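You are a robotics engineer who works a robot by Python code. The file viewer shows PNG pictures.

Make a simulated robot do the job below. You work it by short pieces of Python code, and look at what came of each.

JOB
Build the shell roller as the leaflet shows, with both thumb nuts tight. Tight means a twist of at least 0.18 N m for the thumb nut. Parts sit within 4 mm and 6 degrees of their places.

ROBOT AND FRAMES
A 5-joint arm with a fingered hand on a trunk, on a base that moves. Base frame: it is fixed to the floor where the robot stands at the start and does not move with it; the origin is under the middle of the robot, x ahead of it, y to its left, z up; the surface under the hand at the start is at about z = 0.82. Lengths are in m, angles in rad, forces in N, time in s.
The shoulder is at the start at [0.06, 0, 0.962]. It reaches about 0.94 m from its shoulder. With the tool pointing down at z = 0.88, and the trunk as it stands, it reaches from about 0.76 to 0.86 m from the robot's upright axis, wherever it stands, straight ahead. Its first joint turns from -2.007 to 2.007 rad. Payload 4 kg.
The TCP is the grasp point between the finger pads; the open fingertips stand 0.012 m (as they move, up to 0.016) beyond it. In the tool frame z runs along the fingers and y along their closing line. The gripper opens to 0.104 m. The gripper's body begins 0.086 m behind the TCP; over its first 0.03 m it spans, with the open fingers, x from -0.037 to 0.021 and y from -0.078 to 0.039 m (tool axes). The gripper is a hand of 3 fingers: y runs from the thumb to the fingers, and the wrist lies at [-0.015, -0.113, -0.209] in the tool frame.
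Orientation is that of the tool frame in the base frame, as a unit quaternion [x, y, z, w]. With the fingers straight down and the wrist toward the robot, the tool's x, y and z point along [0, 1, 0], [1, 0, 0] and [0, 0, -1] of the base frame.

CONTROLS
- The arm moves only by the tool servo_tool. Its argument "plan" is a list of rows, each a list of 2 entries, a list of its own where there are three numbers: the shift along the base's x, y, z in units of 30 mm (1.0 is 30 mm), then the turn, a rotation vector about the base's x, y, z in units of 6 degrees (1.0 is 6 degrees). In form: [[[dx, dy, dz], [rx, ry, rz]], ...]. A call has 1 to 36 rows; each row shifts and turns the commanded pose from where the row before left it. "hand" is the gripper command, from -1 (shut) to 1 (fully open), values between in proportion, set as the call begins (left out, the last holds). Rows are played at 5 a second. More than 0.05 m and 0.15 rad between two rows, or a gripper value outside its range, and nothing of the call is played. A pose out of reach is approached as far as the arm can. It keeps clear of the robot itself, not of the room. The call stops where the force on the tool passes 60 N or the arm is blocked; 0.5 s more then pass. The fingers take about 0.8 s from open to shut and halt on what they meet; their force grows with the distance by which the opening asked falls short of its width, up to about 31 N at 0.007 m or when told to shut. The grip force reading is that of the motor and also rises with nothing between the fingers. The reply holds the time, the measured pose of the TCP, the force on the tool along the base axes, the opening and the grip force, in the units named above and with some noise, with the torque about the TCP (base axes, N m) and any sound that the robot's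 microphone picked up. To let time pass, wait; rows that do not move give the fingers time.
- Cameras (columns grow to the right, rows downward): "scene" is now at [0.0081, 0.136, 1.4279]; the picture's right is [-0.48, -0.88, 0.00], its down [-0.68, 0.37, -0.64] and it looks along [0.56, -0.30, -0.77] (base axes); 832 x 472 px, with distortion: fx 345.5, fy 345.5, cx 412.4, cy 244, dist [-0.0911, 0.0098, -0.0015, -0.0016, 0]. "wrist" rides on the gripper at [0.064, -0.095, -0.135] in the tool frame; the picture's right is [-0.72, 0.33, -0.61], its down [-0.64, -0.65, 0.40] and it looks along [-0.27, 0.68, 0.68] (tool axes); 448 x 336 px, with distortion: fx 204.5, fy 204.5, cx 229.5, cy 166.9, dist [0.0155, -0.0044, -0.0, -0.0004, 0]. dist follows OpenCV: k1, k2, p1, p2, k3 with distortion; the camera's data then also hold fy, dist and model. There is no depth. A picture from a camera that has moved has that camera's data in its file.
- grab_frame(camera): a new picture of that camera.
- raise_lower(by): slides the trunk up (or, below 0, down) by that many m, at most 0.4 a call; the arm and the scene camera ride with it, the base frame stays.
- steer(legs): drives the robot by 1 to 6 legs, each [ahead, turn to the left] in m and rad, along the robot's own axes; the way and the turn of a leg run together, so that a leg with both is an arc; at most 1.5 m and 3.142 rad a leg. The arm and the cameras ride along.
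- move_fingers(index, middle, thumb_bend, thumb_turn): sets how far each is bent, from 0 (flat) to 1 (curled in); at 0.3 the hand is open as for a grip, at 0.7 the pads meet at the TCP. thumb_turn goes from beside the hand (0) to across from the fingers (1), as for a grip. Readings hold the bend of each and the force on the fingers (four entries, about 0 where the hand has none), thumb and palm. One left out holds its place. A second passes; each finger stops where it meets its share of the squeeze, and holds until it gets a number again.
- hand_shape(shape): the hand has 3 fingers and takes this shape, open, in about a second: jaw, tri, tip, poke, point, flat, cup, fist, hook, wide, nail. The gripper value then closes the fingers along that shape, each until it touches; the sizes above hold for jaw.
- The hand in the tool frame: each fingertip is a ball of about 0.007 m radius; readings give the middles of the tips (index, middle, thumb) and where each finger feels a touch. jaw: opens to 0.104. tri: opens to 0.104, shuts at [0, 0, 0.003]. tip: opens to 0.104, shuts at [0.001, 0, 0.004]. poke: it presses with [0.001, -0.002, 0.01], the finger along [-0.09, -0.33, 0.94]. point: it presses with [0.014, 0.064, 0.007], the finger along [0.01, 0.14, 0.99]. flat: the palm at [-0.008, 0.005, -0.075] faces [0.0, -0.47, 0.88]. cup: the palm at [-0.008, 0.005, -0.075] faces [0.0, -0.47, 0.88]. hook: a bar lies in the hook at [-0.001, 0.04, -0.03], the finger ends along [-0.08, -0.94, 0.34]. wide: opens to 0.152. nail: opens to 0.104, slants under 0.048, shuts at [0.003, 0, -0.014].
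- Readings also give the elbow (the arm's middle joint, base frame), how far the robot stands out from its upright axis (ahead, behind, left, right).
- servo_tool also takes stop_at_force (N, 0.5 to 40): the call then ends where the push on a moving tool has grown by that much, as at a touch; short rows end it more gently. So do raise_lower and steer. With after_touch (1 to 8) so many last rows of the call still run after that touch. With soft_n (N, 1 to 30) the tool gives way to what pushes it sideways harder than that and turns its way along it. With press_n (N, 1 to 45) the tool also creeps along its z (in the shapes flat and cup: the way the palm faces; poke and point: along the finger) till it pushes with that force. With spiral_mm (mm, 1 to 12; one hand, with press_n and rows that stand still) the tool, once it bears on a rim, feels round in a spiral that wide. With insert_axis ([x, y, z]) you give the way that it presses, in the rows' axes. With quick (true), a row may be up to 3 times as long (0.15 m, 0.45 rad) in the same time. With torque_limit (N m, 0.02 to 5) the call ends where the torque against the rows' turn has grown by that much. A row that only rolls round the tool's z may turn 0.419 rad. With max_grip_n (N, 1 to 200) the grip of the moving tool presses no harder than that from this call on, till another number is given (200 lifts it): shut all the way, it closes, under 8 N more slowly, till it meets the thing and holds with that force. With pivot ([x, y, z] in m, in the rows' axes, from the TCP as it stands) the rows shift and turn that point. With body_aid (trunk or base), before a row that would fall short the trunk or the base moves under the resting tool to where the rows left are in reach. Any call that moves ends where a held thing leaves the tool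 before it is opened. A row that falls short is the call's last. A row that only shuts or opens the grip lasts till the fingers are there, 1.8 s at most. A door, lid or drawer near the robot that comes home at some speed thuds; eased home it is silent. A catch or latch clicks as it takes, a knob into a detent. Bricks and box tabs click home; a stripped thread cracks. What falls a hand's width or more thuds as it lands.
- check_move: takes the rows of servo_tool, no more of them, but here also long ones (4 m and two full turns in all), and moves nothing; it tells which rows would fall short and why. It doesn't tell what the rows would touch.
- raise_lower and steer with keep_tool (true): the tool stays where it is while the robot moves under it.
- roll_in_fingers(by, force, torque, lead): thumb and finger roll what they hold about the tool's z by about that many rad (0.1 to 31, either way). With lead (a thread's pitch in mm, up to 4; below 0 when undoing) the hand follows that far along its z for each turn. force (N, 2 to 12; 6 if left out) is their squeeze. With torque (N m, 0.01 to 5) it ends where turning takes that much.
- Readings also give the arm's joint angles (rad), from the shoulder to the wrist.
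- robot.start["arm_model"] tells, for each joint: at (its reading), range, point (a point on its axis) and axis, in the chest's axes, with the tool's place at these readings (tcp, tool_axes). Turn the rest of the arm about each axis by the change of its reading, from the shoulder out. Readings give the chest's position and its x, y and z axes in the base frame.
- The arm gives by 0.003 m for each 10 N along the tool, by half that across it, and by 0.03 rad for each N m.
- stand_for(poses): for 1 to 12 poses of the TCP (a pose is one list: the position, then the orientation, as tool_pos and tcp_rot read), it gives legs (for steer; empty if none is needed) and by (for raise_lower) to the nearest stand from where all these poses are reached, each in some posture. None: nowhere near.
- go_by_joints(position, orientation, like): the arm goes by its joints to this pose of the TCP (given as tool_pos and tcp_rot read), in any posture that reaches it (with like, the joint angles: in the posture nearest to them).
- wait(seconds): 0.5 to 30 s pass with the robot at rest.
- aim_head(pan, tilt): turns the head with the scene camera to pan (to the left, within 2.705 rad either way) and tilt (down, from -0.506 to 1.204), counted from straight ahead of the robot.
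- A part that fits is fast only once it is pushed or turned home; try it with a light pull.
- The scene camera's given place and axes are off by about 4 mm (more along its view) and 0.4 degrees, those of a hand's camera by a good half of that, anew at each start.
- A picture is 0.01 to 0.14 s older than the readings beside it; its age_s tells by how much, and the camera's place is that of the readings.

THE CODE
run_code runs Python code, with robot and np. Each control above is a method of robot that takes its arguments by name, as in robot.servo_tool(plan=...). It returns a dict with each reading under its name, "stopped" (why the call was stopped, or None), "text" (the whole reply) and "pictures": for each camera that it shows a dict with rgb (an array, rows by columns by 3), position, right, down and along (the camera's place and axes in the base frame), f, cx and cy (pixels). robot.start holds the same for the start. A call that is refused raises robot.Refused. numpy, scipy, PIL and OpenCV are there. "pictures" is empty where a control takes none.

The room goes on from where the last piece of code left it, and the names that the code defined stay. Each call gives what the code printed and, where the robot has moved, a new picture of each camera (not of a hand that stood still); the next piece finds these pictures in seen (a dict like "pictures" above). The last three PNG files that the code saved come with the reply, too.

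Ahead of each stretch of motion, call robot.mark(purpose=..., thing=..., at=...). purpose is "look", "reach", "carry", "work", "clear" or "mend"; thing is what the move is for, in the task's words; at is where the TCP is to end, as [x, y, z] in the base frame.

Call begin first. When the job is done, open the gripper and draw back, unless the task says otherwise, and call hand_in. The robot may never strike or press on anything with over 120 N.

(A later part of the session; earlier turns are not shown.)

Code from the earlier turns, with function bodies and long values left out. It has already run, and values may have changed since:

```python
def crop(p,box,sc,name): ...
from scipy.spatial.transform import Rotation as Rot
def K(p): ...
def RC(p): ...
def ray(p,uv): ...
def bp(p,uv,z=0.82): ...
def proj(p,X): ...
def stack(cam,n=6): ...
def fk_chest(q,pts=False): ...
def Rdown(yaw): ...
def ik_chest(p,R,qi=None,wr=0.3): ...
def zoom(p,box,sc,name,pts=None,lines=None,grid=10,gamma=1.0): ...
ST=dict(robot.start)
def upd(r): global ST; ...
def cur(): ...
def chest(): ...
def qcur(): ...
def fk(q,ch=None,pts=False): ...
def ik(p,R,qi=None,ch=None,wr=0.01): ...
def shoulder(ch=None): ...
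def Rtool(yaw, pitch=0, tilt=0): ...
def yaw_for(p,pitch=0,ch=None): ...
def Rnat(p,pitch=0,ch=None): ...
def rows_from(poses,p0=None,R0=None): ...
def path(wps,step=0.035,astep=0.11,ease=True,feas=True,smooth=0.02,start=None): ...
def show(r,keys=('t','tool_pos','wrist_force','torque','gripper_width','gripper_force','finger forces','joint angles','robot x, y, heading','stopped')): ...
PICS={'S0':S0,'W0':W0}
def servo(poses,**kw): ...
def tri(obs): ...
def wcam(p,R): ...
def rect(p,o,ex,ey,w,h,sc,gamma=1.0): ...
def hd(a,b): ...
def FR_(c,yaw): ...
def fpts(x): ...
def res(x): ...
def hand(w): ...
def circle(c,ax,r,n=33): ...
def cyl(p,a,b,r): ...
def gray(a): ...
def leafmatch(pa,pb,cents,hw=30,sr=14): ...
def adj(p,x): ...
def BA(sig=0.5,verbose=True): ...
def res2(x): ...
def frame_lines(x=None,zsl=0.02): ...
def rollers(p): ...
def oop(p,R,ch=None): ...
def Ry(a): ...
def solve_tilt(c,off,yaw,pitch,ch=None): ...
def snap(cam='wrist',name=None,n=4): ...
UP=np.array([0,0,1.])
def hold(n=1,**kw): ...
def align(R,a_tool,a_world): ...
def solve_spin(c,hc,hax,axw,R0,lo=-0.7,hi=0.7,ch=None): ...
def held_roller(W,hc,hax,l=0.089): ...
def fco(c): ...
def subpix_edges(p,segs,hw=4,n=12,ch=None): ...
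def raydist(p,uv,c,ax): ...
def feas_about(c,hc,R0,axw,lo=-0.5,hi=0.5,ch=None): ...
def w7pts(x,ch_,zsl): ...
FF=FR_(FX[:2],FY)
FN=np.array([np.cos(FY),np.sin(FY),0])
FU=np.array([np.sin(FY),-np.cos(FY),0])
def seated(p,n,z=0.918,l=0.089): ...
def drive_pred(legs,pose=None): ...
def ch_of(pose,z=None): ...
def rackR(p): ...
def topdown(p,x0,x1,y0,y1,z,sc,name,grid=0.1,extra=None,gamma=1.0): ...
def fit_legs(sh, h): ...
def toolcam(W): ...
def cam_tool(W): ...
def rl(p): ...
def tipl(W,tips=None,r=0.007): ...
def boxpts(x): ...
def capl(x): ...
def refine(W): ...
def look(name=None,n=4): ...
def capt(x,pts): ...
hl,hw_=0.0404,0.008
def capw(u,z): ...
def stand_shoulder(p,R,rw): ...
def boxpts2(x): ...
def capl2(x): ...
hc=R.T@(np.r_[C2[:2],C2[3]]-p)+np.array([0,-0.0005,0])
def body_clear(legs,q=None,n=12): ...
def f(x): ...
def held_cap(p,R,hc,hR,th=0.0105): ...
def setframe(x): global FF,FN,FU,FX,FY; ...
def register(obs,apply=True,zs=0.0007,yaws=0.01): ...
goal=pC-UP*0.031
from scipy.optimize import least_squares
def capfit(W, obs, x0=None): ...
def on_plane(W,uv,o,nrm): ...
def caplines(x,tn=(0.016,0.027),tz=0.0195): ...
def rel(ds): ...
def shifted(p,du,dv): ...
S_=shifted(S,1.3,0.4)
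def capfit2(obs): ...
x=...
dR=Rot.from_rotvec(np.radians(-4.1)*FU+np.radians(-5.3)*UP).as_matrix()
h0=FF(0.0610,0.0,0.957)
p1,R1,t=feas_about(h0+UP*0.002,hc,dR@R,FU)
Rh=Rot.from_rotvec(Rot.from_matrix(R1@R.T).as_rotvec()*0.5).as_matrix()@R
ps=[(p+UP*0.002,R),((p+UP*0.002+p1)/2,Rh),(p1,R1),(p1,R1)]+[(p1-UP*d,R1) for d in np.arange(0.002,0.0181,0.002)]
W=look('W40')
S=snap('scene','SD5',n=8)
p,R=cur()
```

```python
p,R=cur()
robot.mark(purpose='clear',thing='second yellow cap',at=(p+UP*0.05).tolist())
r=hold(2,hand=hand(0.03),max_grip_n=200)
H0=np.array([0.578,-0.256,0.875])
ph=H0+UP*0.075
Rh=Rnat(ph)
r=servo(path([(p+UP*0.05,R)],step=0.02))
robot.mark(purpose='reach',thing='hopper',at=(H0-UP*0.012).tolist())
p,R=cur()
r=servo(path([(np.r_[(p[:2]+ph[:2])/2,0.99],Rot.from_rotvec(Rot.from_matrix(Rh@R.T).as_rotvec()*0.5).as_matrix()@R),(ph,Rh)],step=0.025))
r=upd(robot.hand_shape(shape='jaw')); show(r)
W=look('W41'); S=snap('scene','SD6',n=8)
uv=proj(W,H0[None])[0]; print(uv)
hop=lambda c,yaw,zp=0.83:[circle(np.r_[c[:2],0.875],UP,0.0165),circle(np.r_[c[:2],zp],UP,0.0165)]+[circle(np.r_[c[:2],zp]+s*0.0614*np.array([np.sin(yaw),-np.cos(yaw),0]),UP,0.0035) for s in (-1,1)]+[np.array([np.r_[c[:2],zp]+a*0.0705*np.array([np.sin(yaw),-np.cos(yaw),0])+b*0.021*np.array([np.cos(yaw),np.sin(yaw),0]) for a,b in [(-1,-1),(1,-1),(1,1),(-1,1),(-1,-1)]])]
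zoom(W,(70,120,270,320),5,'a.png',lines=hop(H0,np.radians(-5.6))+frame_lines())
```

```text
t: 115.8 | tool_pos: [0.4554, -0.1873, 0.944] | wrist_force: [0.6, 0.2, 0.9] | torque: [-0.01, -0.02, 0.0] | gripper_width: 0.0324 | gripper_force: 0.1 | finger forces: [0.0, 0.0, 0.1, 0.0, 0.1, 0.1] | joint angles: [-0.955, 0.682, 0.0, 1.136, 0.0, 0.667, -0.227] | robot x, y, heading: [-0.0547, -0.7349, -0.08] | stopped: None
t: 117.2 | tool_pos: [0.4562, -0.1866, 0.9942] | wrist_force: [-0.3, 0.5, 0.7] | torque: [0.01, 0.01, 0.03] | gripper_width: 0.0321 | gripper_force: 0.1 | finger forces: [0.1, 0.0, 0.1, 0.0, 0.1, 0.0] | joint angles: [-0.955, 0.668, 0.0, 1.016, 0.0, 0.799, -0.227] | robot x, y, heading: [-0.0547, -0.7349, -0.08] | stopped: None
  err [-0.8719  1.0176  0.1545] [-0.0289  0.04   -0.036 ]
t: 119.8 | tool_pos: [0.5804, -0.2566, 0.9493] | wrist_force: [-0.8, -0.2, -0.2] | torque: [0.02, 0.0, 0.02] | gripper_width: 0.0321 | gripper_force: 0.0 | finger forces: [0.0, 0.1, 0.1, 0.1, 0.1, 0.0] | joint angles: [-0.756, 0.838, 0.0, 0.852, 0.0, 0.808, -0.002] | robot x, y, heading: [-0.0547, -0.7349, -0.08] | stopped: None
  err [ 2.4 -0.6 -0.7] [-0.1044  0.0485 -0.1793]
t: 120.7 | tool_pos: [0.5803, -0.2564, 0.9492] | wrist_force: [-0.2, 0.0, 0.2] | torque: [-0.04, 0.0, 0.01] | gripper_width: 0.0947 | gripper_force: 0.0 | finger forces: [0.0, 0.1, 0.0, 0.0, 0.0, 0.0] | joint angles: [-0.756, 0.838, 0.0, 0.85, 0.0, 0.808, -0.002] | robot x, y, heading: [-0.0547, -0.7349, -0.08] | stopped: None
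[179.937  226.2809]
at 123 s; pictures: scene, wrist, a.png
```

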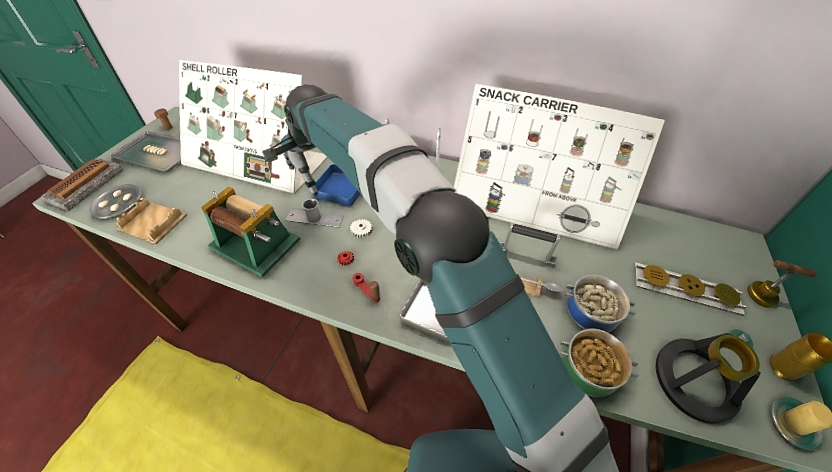

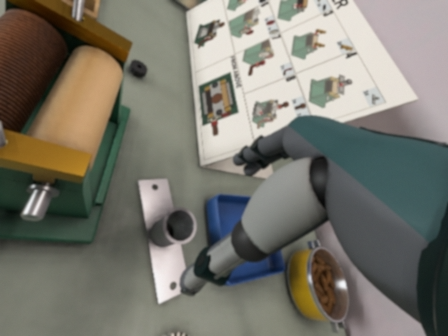

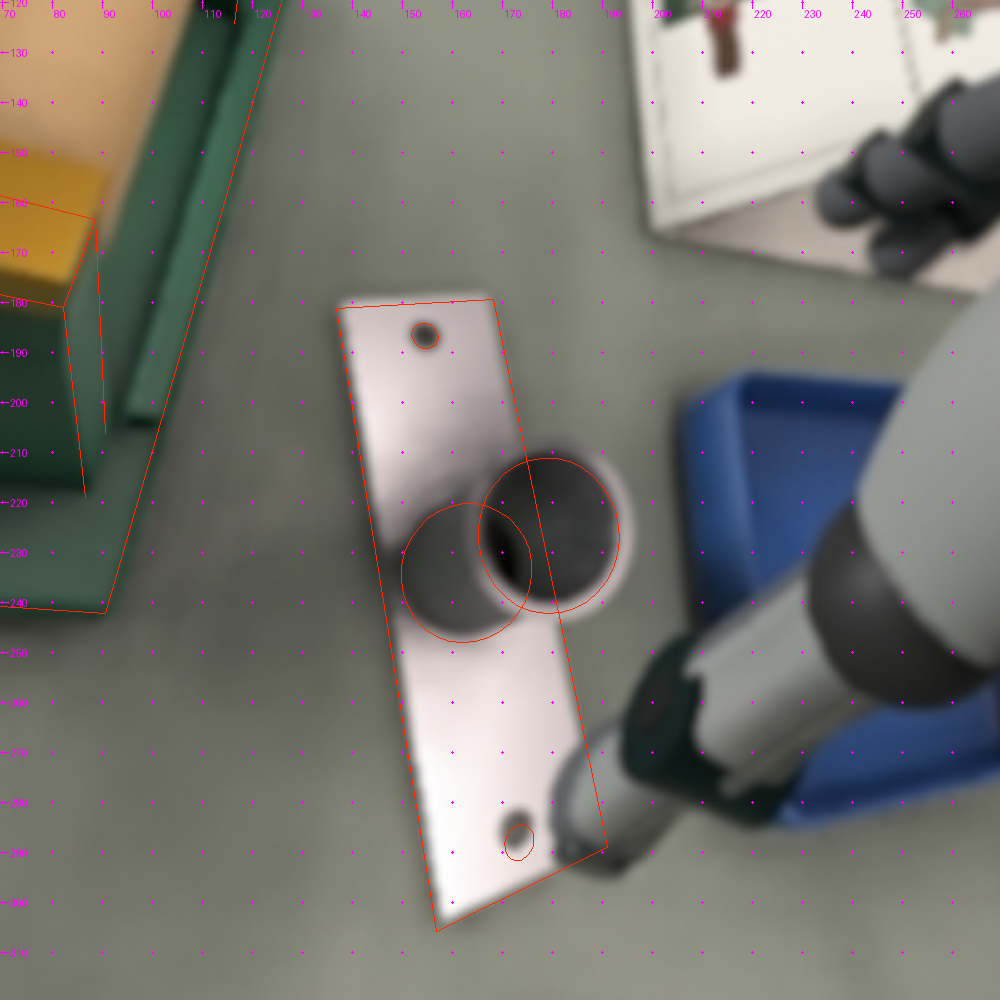

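```python
for z in (0.824,0.827,0.83):
    a=bp(W,(154.7,186.6),z); b=bp(W,(173.1,285.5),z); print(z,a,b,np.linalg.norm(a-b),np.degrees(np.arctan2(*(a-b).ravel()[[1,0]]))-90)
zoom(W,(135,195,205,265),14,'a.png',gamma=0.8,grid=5)
zoom(PICS['W40'],(200,240,290,336),10,'b.png',gamma=0.8,lines=hop(H0,np.radians(-5.6)))
zoom(shifted(S,1.3,0.4),(275,185,355,240),12,'c.png',gamma=0.8,lines=hop(H0,np.radians(-5.6)))
```

```text
0.824 [ 0.5869 -0.193   0.824 ] [ 0.5749 -0.3155  0.824 ] 0.12316804370385251 -5.626799752477993
0.827 [ 0.5855 -0.1938  0.827 ] [ 0.5736 -0.315   0.827 ] 0.12175168299545296 -5.626799752478021
0.83 [ 0.5842 -0.1946  0.83  ] [ 0.5724 -0.3144  0.83  ] 0.12033532228705335 -5.626799752478021
at 123 s; pictures: a.png, b.png, c.png
```

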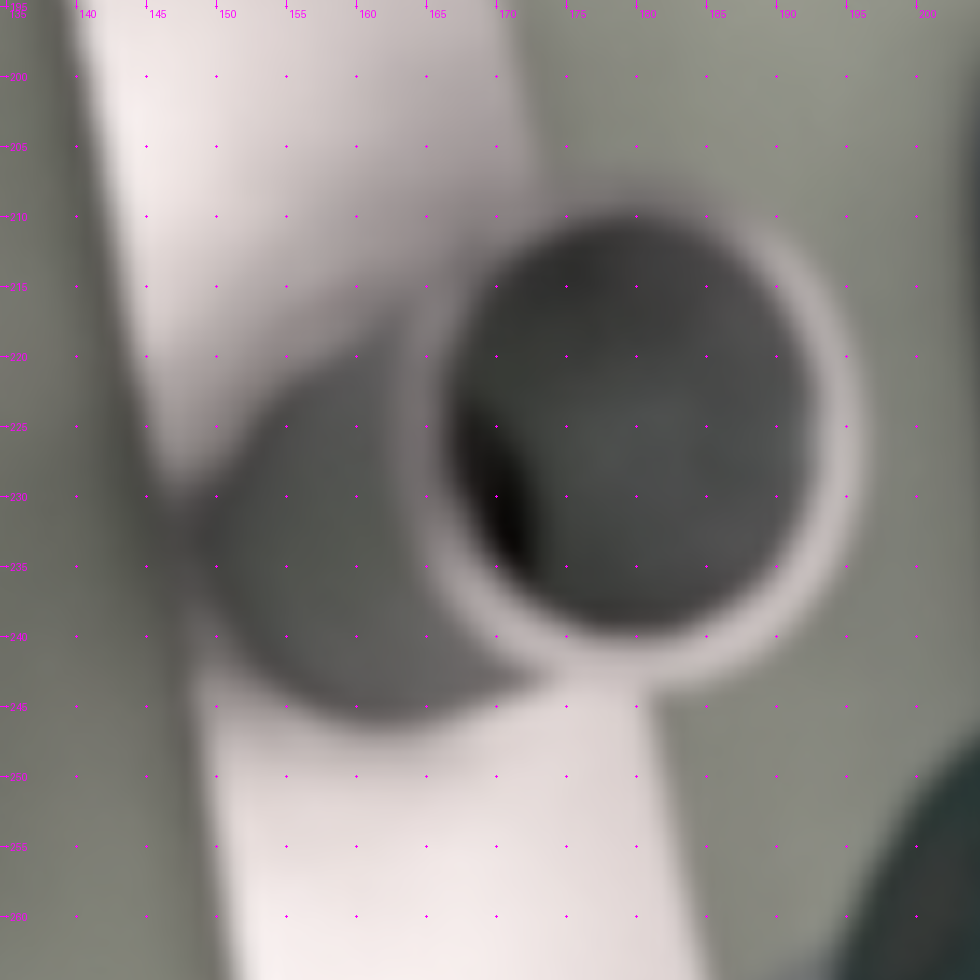

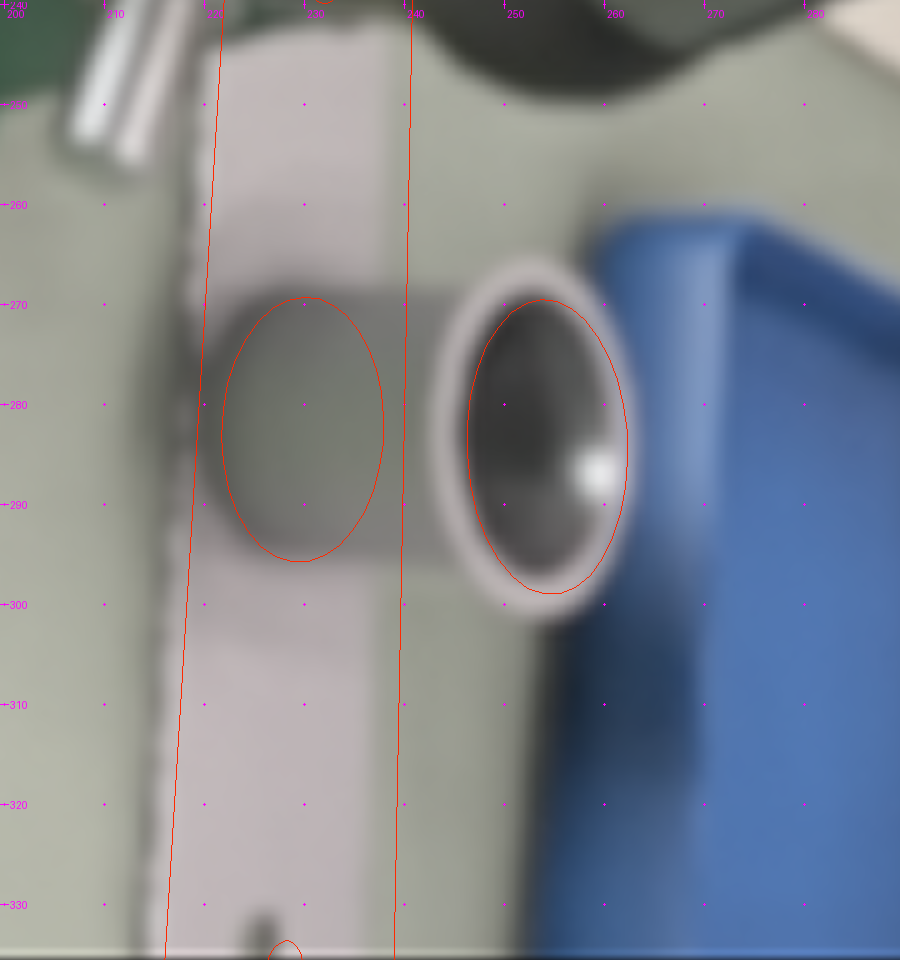

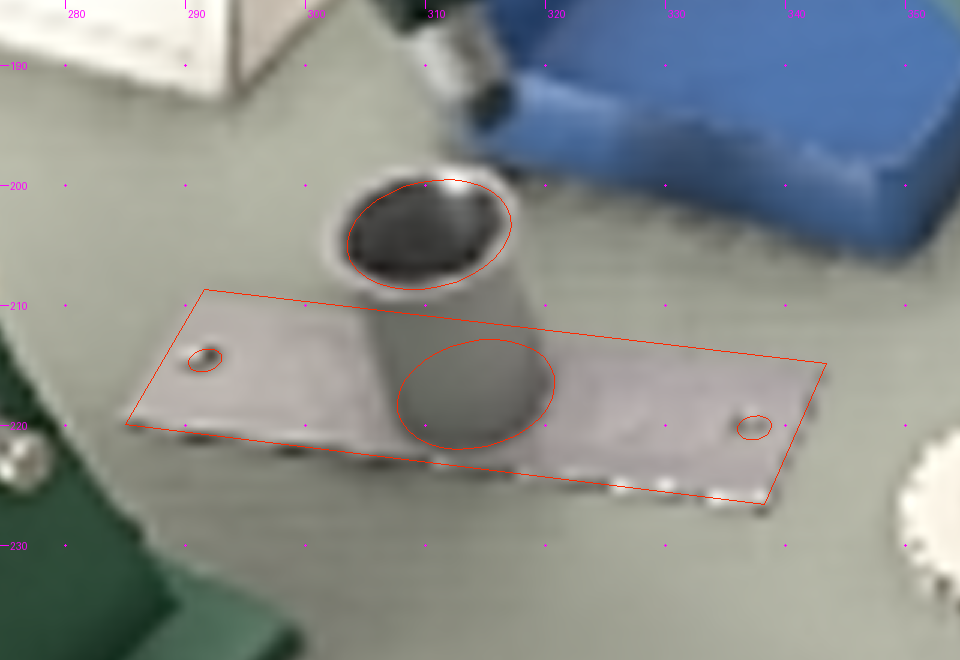

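```python
print(tri([(W,(179.6,224.9)),(PICS['W40'],(253.3,283.3))]))
a=bp(W,(154.7,186.6),0.825); b=bp(W,(173.1,285.5),0.825); Hc=(a+b)/2; print(Hc, bp(W,(179.6,224.9),0.872))
Hc=np.array([0.5800,-0.2546,0.825]); Hyaw=np.radians(-5.63)
off=np.array([-0.0015,0,0])
pg=np.r_[Hc[:2],0.857]; Rg=Rnat(pg); pg=pg-Rg@off; Rg=Rnat(pg)
r=servo(path([(pg+UP*0.04,Rg),(pg+UP*0.003,Rg)],step=0.022),hand=hand(0.066))
W=look('W42')
zoom(W,(120,120,320,320),5,'a.png',lines=hop(Hc,Hyaw,0.825))
print(ST['fingertips'])
```

```text
(array([ 0.5795, -0.255 ,  0.872 ]), [[-0.0, 0.6], [0.1, -0.6]])
[ 0.5805 -0.2543  0.825 ] [ 0.5797 -0.2543  0.872 ]
t: 126.6 | tool_pos: [0.5777, -0.2529, 0.8588] | wrist_force: [0.1, 0.5, -0.1] | torque: [0.03, 0.01, -0.01] | gripper_width: 0.066 | gripper_force: 0.1 | finger forces: [0.0, 0.0, 0.1, 0.0, 0.0, 0.0] | joint angles: [-0.761, 0.89, 0.0, 1.011, 0.0, 0.595, 0.003] | robot x, y, heading: [-0.0547, -0.7349, -0.08] | stopped: None
  err [-1.3564  0.534  -1.2   ] [ 0.0506  0.1045 -0.2792]
[[0.0061, 0.0404, 0.0044], [-0.0106, 0.0408, 0.004], [0.0004, -0.0411, 0.0038]]
at 127 s; pictures: scene, wrist, a.png
```

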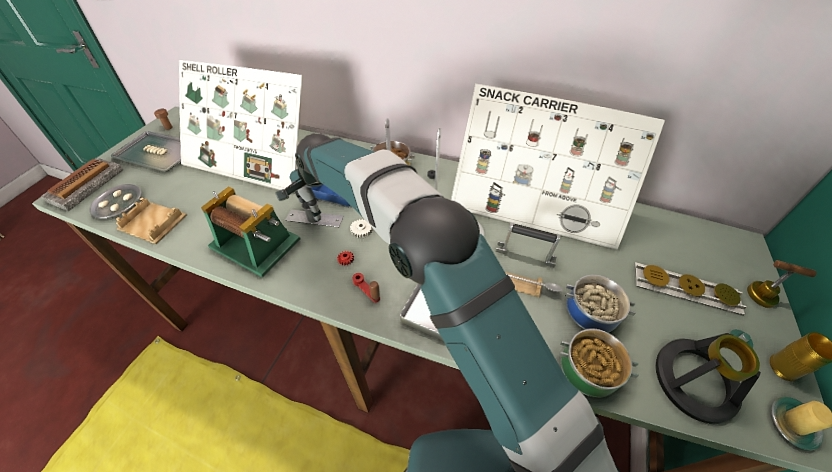

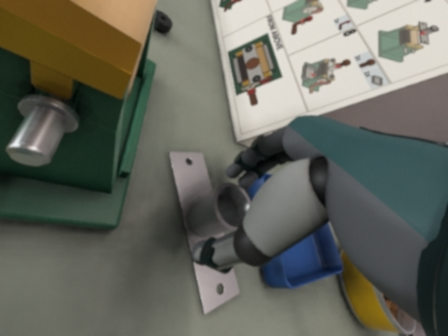

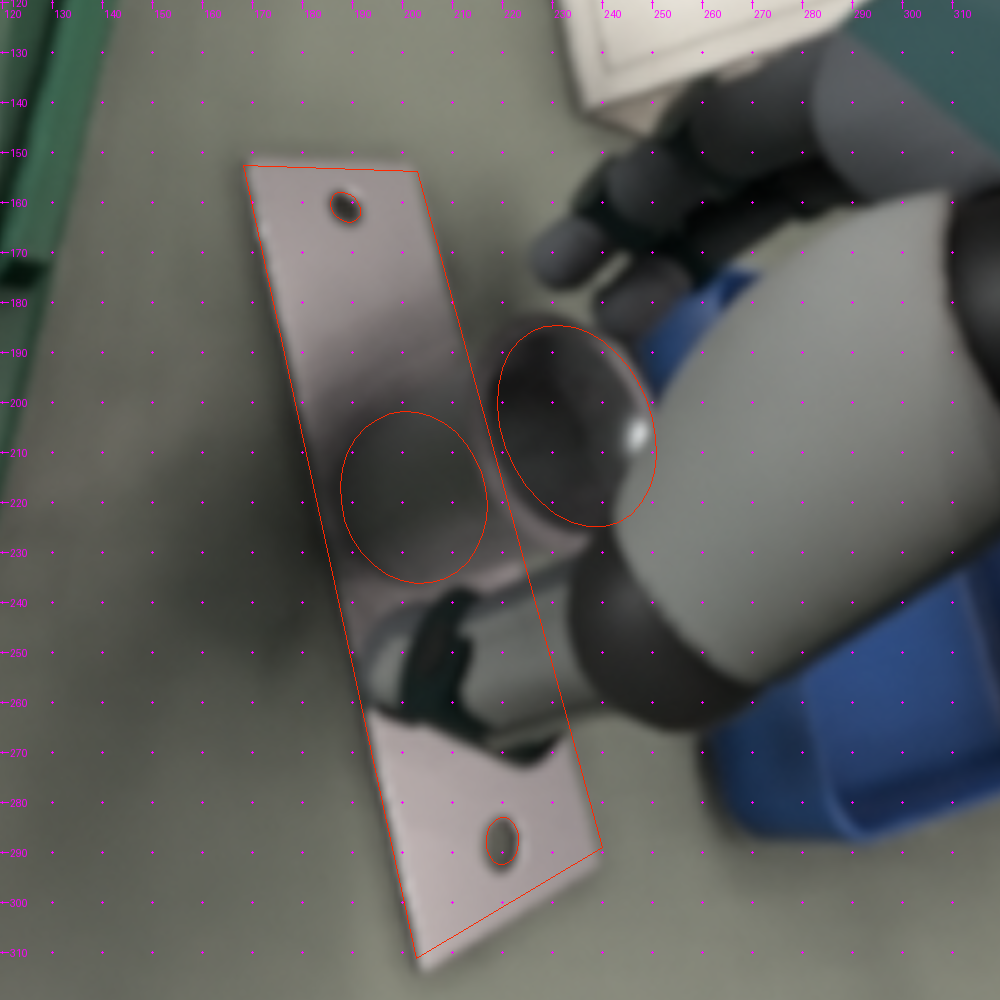

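```python
p,R=cur(); print(R.T@(np.r_[Hc[:2],p[2]]-p))
r=servo([(pg,Rg)]*5,hand=-1,max_grip_n=20)
print(ST['touch'],ST['fingertips'])
W=look('W43')
zoom(W,(120,120,320,320),5,'a.png',lines=hop(Hc,Hyaw,0.825))
```

```text
[-0.0023  0.0004 -0.    ]
t: 128.1 | tool_pos: [0.5791, -0.2536, 0.8578] | wrist_force: [0.9, -0.4, -0.7] | torque: [0.01, -0.03, -0.02] | gripper_width: 0.0309 | gripper_force: 0.2 | finger forces: [1.5, 0.6, 0.1, 0.0, 1.6, 0.0] | joint angles: [-0.759, 0.89, 0.0, 1.018, 0.0, 0.585, -0.002] | robot x, y, heading: [-0.0547, -0.7349, -0.08] | stopped: None
  err [ 0.0436 -0.166   0.8   ] [-0.0985 -0.207   0.0792]
[[0.0027, 0.0159, 0.0041], [-0.0087, 0.0157, 0.0042], [0.0004, -0.0203, 0.003]] [[0.0055, 0.0216, 0.0044], [-0.0114, 0.0217, 0.0037], [0.0001, -0.0261, 0.0029]]
at 128 s; pictures: scene, wrist, a.png
```

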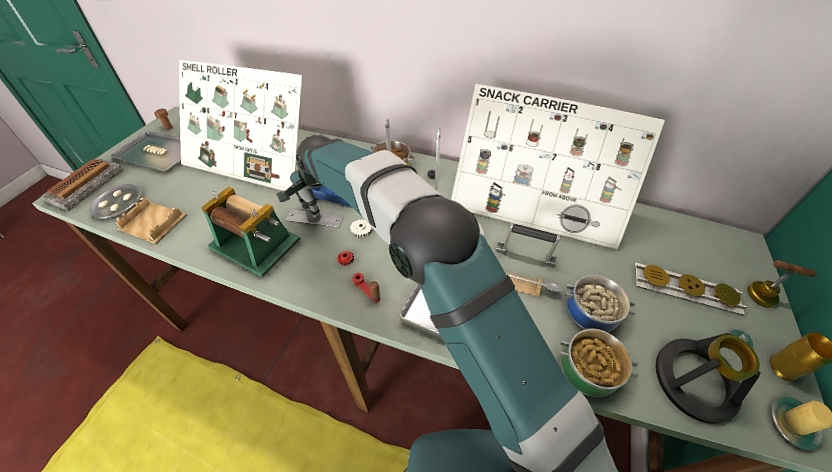

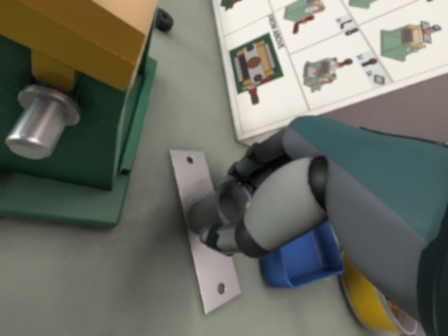

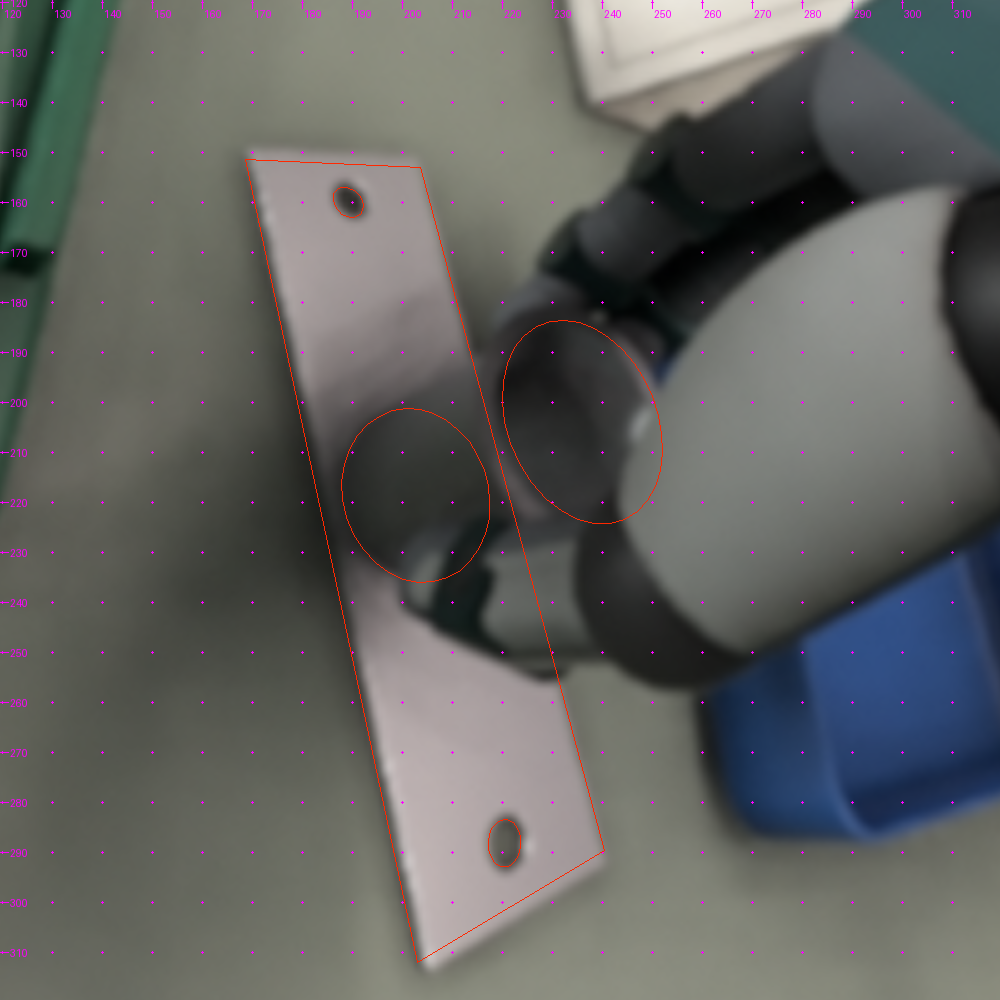

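```python
N2=np.array([0.77,-0.55,0.83])
ims=[]
for k,Pk in PICS.items():
    d=(N2-Pk['position'])@np.array(Pk['along'])
    if d<0.05: continue
    uv=proj(Pk,N2[None])[0]; h_,w_=Pk['rgb'].shape[:2]
    if 0<uv[0]<w_ and 0<uv[1]<h_: print(k,np.round(uv),round(d,2),np.round(Pk['position'],2))
for k,f in [('S0','a.png'),('S2','b.png'),('SD6','c.png')]:
    uv=proj(PICS[k],N2[None])[0].astype(int)
    zoom(PICS[k],(uv[0]-70,uv[1]-70,uv[0]+70,uv[1]+60),7,f,gamma=0.8,pts=[N2])
```

```text
S0 [486. 124.] 1.1 [0.   0.14 1.43]
W0 [240. 161.] 0.51 [ 0.55 -0.23  1.16]
W1 [293. 170.] 0.66 [ 0.41 -0.05  1.15]
S1 [486. 124.] 1.1 [0.   0.14 1.43]
S2 [486. 124.] 1.1 [0.   0.14 1.43]
W4 [284. 185.] 0.64 [ 0.41 -0.05  1.07]
W5 [291. 177.] 0.63 [ 0.41 -0.05  1.07]
W6 [293. 176.] 0.63 [ 0.41 -0.05  1.08]
W7 [296. 172.] 0.62 [ 0.42 -0.05  1.06]
W8 [300. 168.] 0.62 [ 0.42 -0.05  1.05]
W9 [281. 181.] 0.66 [ 0.42 -0.05  1.12]
SB1 [473. 131.] 1.14 [0.03 0.2  1.44]
W13 [271. 153.] 0.66 [ 0.39 -0.09  1.14]
SB2 [474. 131.] 1.14 [0.03 0.2  1.44]
W14 [241. 237.] 0.67 [ 0.33 -0.02  1.  ]
W15 [241. 237.] 0.67 [ 0.33 -0.02  0.99]
W16 [244. 236.] 0.67 [ 0.33 -0.02  0.98]
W17 [245. 234.] 0.67 [ 0.33 -0.02  0.98]
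W18 [244. 233.] 0.67 [ 0.33 -0.02  0.98]
W19 [241. 236.] 0.68 [ 0.32 -0.01  0.99]
SB3 [473. 131.] 1.14 [0.03 0.2  1.44]
W20 [253. 148.] 0.66 [ 0.36 -0.1   1.12]
W21 [266. 135.] 0.65 [ 0.34 -0.09  1.05]
SB4 [473. 131.] 1.14 [0.03 0.2  1.44]
W25 [335. 168.] 0.62 [ 0.44 -0.    1.12]
W26 [345. 162.] 0.6 [ 0.44 -0.    1.08]
W27 [323. 175.] 0.66 [0.44 0.   1.16]
SB5 [473. 131.] 1.14 [0.03 0.2  1.44]
SC1 [201. 237.] 0.82 [ 0.13 -0.14  1.44]
SC2 [201. 237.] 0.82 [ 0.13 -0.14  1.44]
SC3 [201. 237.] 0.82 [ 0.13 -0.14  1.44]
W34 [222. 126.] 0.6 [ 0.33 -0.31  1.18]
SD1 [432. 175.] 0.98 [-0.02 -0.55  1.44]
SD2 [432. 175.] 0.98 [-0.03 -0.55  1.44]
SD3 [432. 175.] 0.98 [-0.03 -0.55  1.44]
SD4 [432. 175.] 0.98 [-0.03 -0.55  1.44]
SD5 [432. 175.] 0.98 [-0.03 -0.55  1.44]
SD6 [432. 175.] 0.98 [-0.03 -0.55  1.44]
at 128 s; pictures: a.png, b.png, c.png
```

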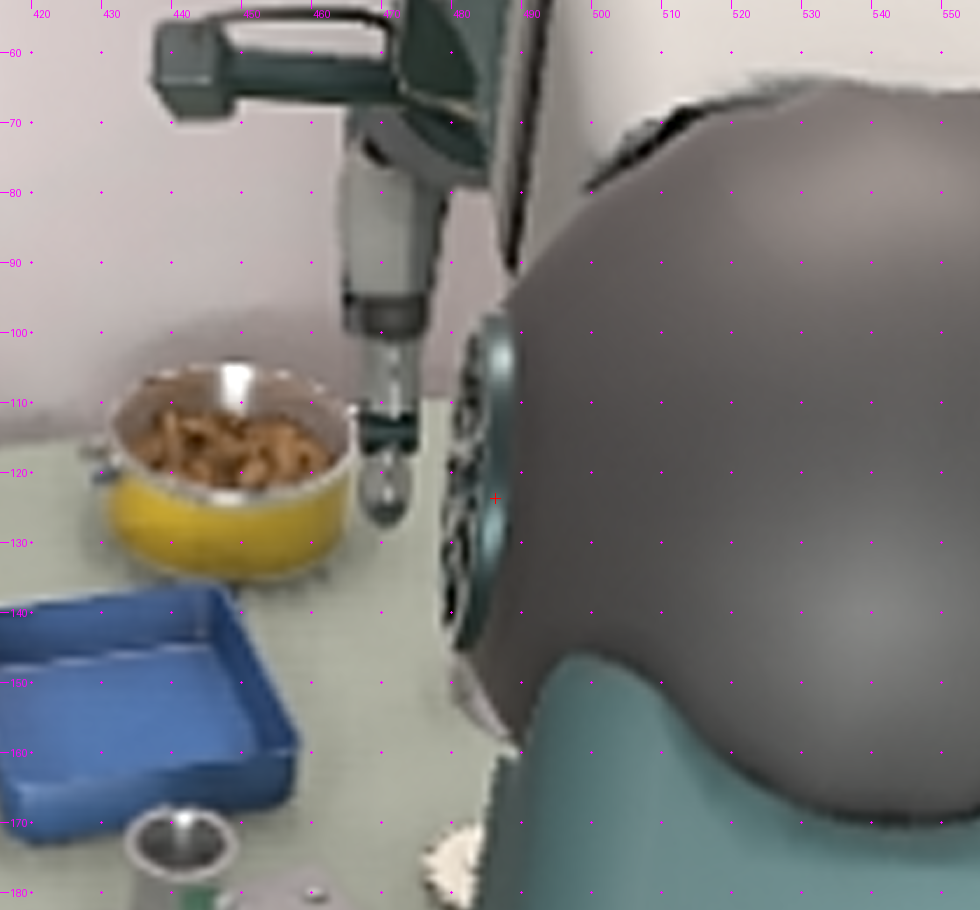

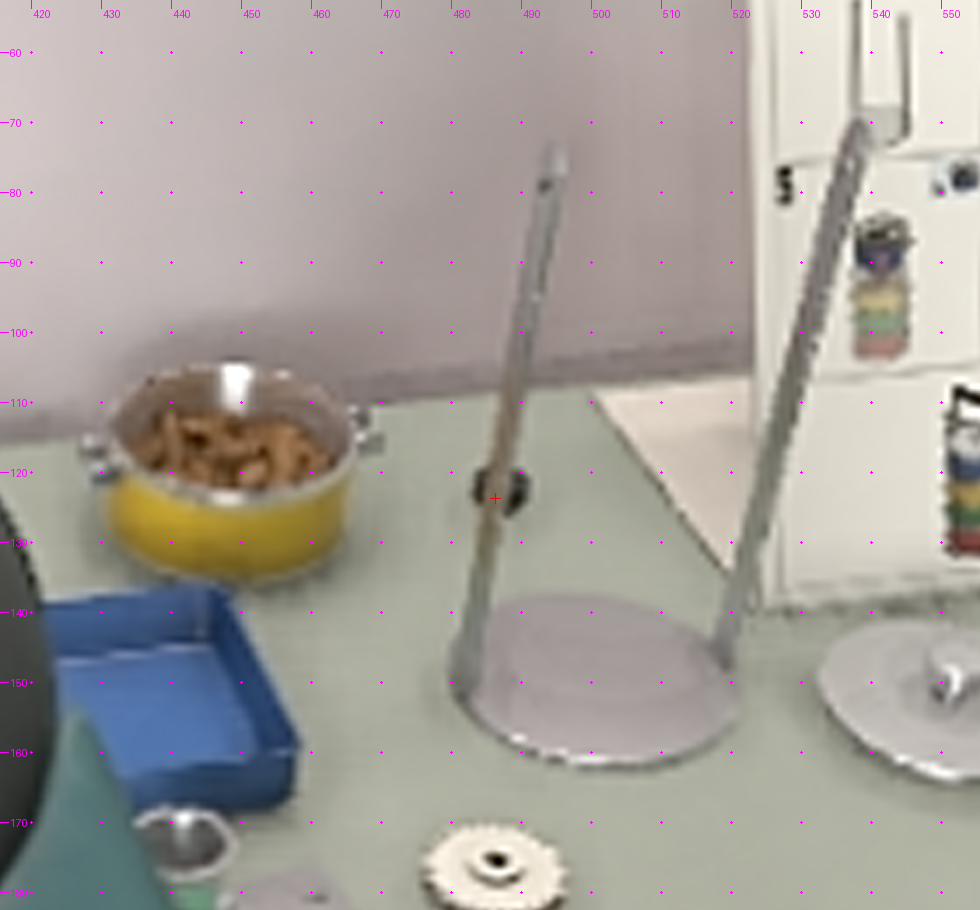

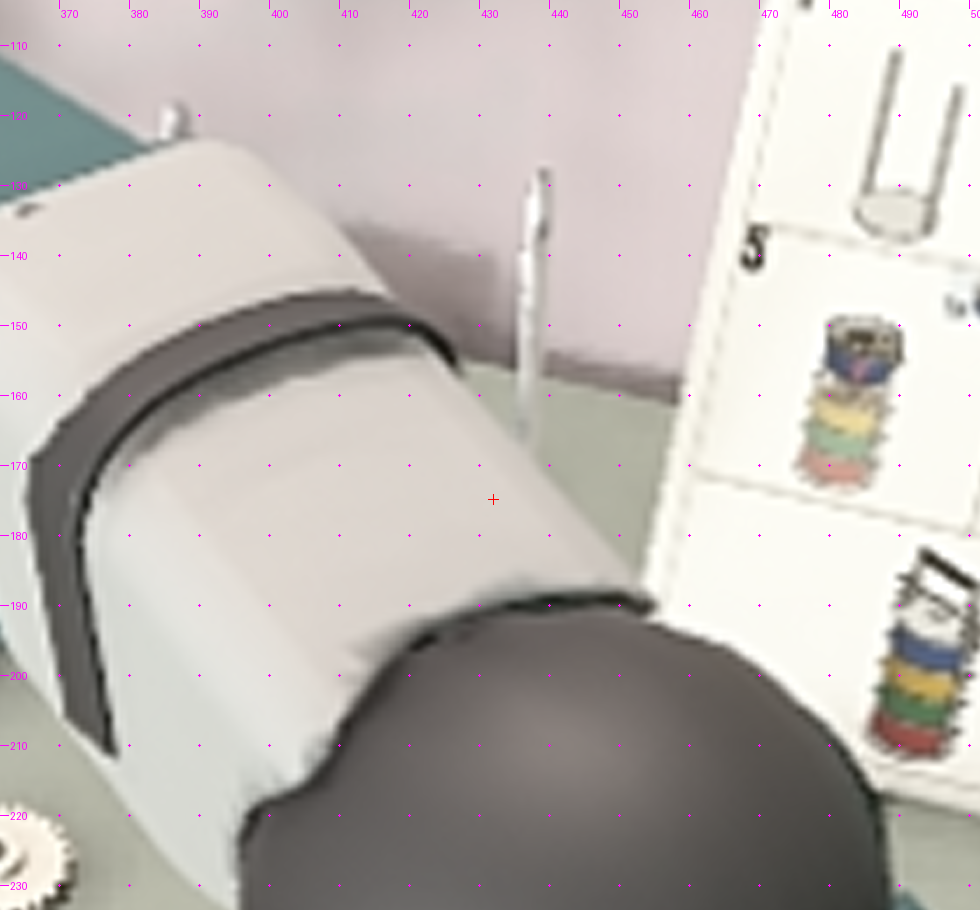

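```python
for k,f in [('SC3','a.png'),('SD3','b.png')]:
    uv=proj(PICS[k],N2[None])[0].astype(int)
    zoom(PICS[k],(uv[0]-90,uv[1]-70,uv[0]+60,uv[1]+80),7,f,gamma=0.8,pts=[N2])
zoom(PICS['W0'],(140,60,340,280),5,'c.png',pts=[N2])
print(robot.start['arm_model'])
print({k:v for k,v in ST.items() if k not in('pictures','text')})
```

```text
{'at': [0.58242, 0.36233, 0.0, 1.42157, 0.0, 0.71192, 0.01431], 'range': [[-1.95477, 1.95477], [-0.31416, 2.70526], [0.0, 0.0], [0.03491, 2.56563], [0.0, 0.0], [-2.00713, 2.00713], [-3.00197, 3.00197]], 'point': [[0.06, 0.0, -0.1019], [0.06, 0.0, -0.0019], [0.0901, -0.0198, 0.0933], [0.1896, -0.0854, 0.3022], [0.2888, -0.1507, 0.3147], [0.4857, -0.2804, 0.2637], [0.5209, -0.3035, 0.2078]], 'axis': [[0.0, 0.0, -1.0], [0.55, 0.8351, 0.0], [0.0, 0.0, 0.0], [0.55, 0.8351, 0.0], [0.0, 0.0, 0.0], [0.55, 0.8351, 0.0], [0.5026, -0.331, -0.7986]], 'slides': [False, False, False, False, False, False, False], 'tcp': [0.5892, -0.3298, 0.0546], 'tool_axes': [[0.5595, 0.8288, 0.0086], [0.8288, -0.5595, 0.0], [0.0048, 0.0071, -1.0]]}
{'stopped': None, 't': 128.1, 'tool_pos': [0.5789741864336937, -0.2532379740957174, 0.8580099700852948], 'tcp_rot': [-0.4292544543743901, -0.9031821113232081, -0.0006232073922055712, -0.001516178763489577], 'wrist_force': [0.9, -0.4, -0.7], 'mean force': [0.15, 0.18, 0.03], 'torque': [0.01, -0.03, -0.02], 'gripper_width': 0.0309, 'gripper_force': 0.2, 'shape': 'jaw', 'bend': [0.59, 0.6, 0.56, 1.0], 'finger forces': [1.5, 0.6, 0.1, 0.0, 1.6, 0.0], 'fingertips': [[0.0055, 0.0216, 0.0044], [-0.0114, 0.0217, 0.0037], [0.0001, -0.0261, 0.0029]], 'touch': [[0.0027, 0.0159, 0.0041], [-0.0087, 0.0157, 0.0042], [0.0004, -0.0203, 0.003]], 'joint angles': [-0.759, 0.89, 0.0, 1.018, 0.0, 0.585, -0.002], 'elbow': [0.233, -0.5546, 1.143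], "joints allow a turn about the tool's z of": [0.0, 0.0], 'trunk travel left (down, up)': [-0.475, 0.515], 'robot x, y, heading': [-0.0547, -0.7349, -0.08], 'stands out': [0.648, 0.286, 0.571, 0.326], 'chest position': [-0.0525, -0.7328, 0.9645], 'chest axes': [[0.9969, -0.0781, -0.0001], [0.0781, 0.9969, -0.0001], [0.0001, 0.0001, 1.0]], 'head pan, tilt': [0.148, 0.848], 'refined': True}
at 128 s; pictures: a.png, b.png, c.png
```

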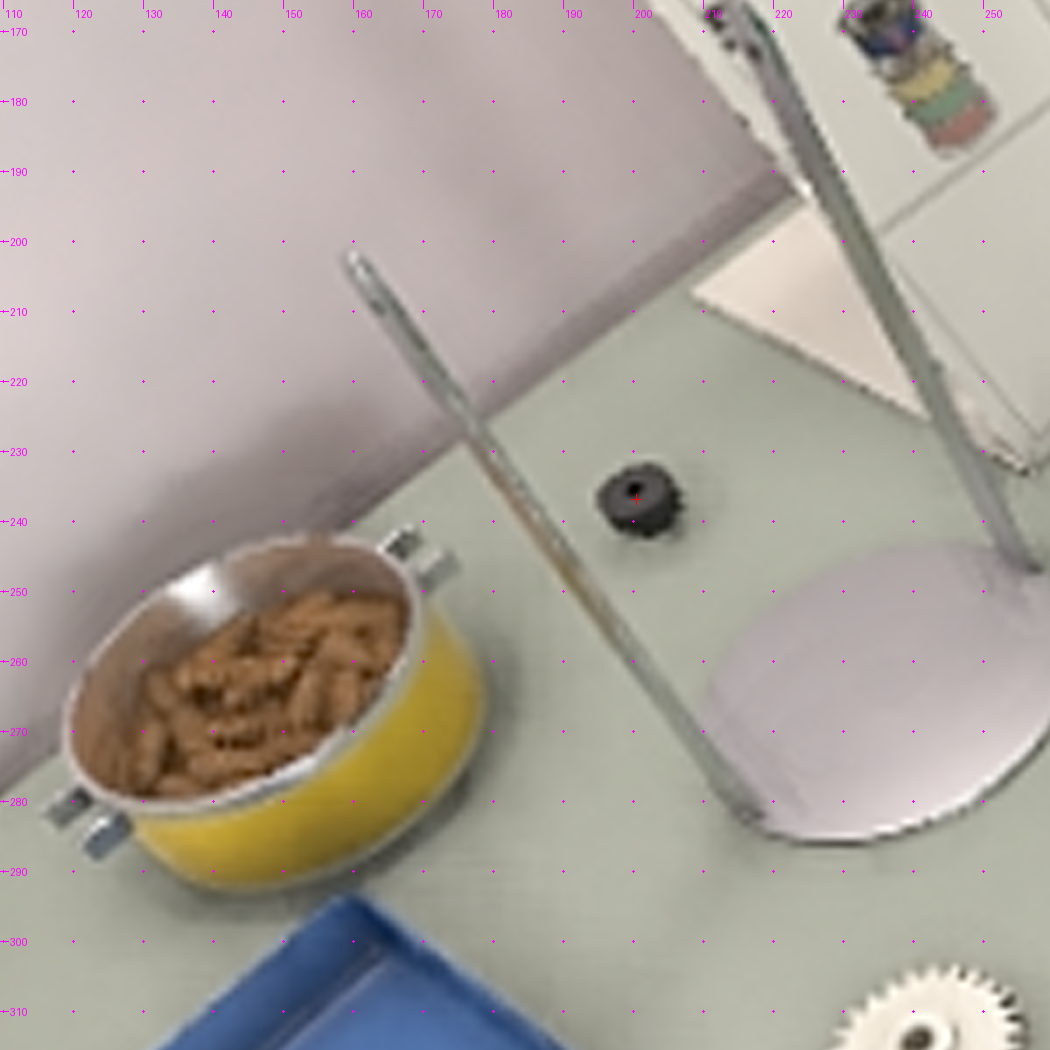

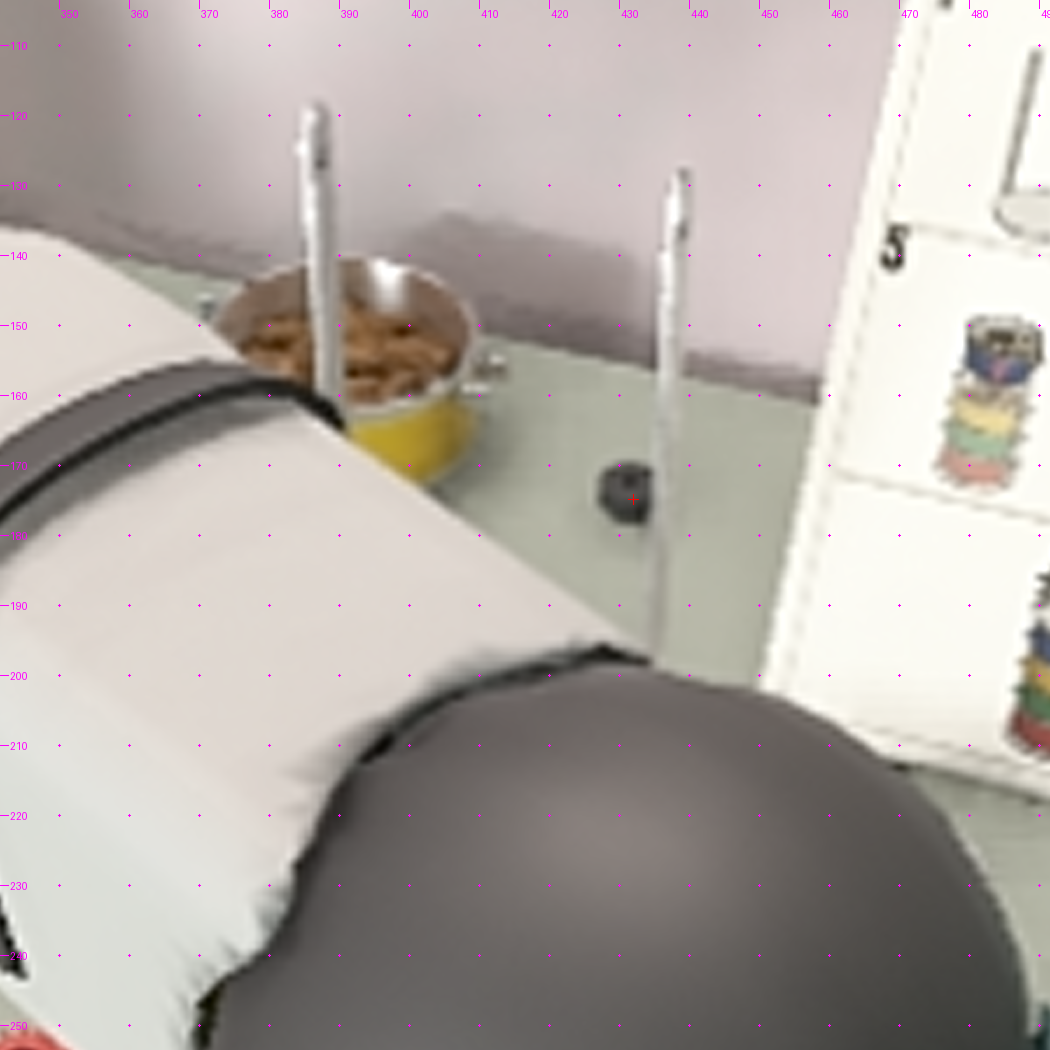

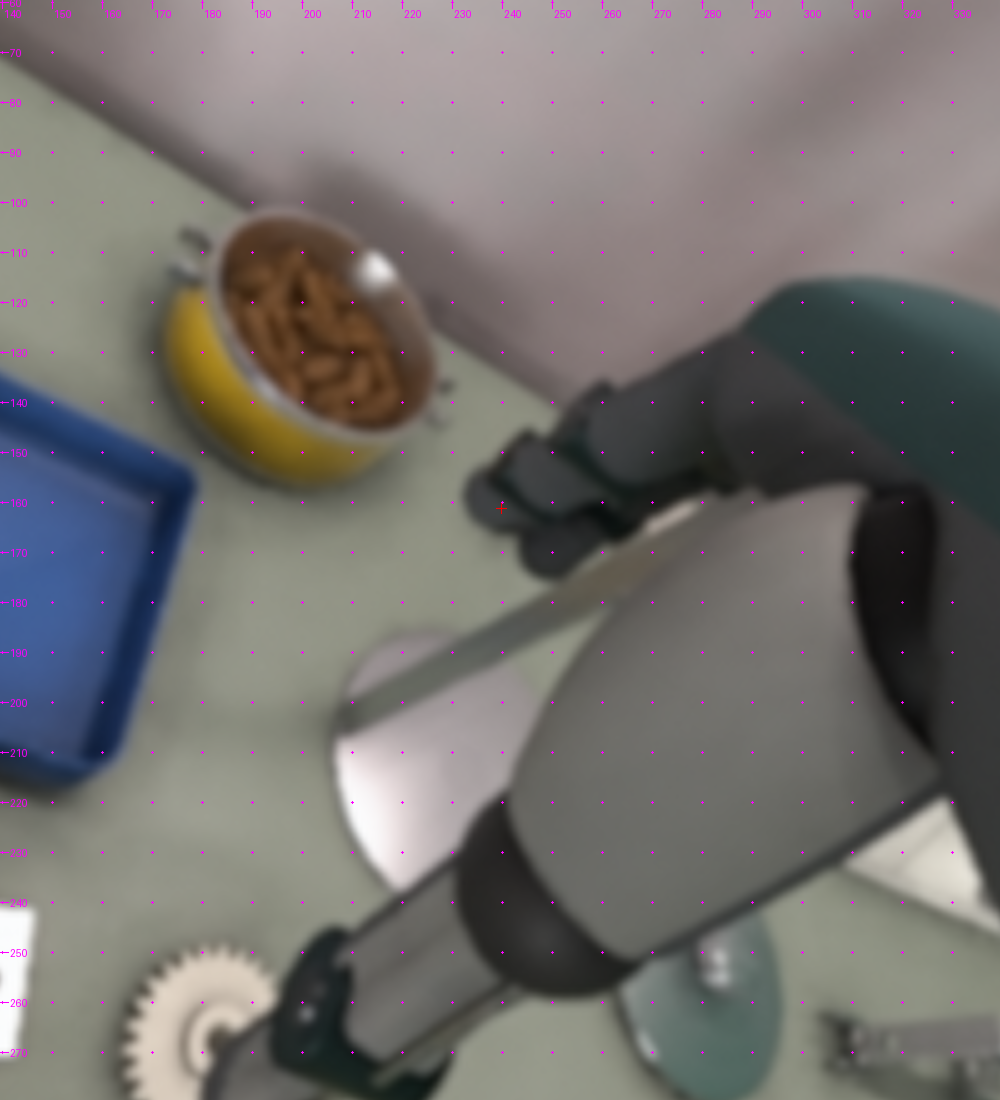

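```python
P=PICS
rl=tri([(P['S2'],(495.3,73)),(P['SC3'],(159.6,201.7)),(P['SD3'],(386.7,118.3))]); print('left rod top',rl)
rr=tri([(P['S2'],(538.3,69.5)),(P['SD3'],(438.8,128))]); print('right rod top',rr)
print('bases',bp(P['S2'],(481.5,151),0.824),bp(P['SC3'],(216.5,282),0.824),bp(P['S2'],(518.5,148),0.824),bp(P['SC3'],(256.5,247),0.824))
print('nut',tri([(P['SC3'],(200.3,235.3)),(P['SD3'],(431.3,172.3))]),bp(P['SC3'],(200.3,235.3),0.835))
print('leaf bl',tri([(P['S2'],(523.5,140)),(P['SC3'],(256,233.5))]), 'foot', bp(P['S2'],(500,108.5),0.821), bp(P['SC3'],(208,207),0.821))
zoom(P['SC3'],(100,60,330,300),4,'a.png')
zoom(P['SD3'],(400,60,560,230),6,'b.png')
zoom(P['S2'],(470,0,630,170),6,'c.png')
```

```text
left rod top (array([ 0.654 , -0.4464,  1.0621]), [[-0.1, 0.2], [-0.4, -1.0], [-0.2, 0.6]])
right rod top (array([ 0.6213, -0.5589,  1.064 ]), [[0.0, 0.0], [-0.0, -0.1]])
bases [ 0.6623 -0.4528  0.824 ] [ 0.6535 -0.446   0.824 ] [ 0.623 -0.563  0.824] [ 0.6188 -0.5601  0.824 ]
nut (array([ 0.7628, -0.547 ,  0.8428]), [[-0.4, -0.5], [-0.2, 0.5]]) [ 0.769  -0.5513  0.835 ]
leaf bl (array([ 0.6334, -0.5889,  0.8375]), [[0.3, 0.2], [-0.4, -0.1]]) foot [ 0.8408 -0.6641  0.821 ] [ 0.8301 -0.6567  0.821 ]
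at 128 s; pictures: a.png, b.png, c.png
```

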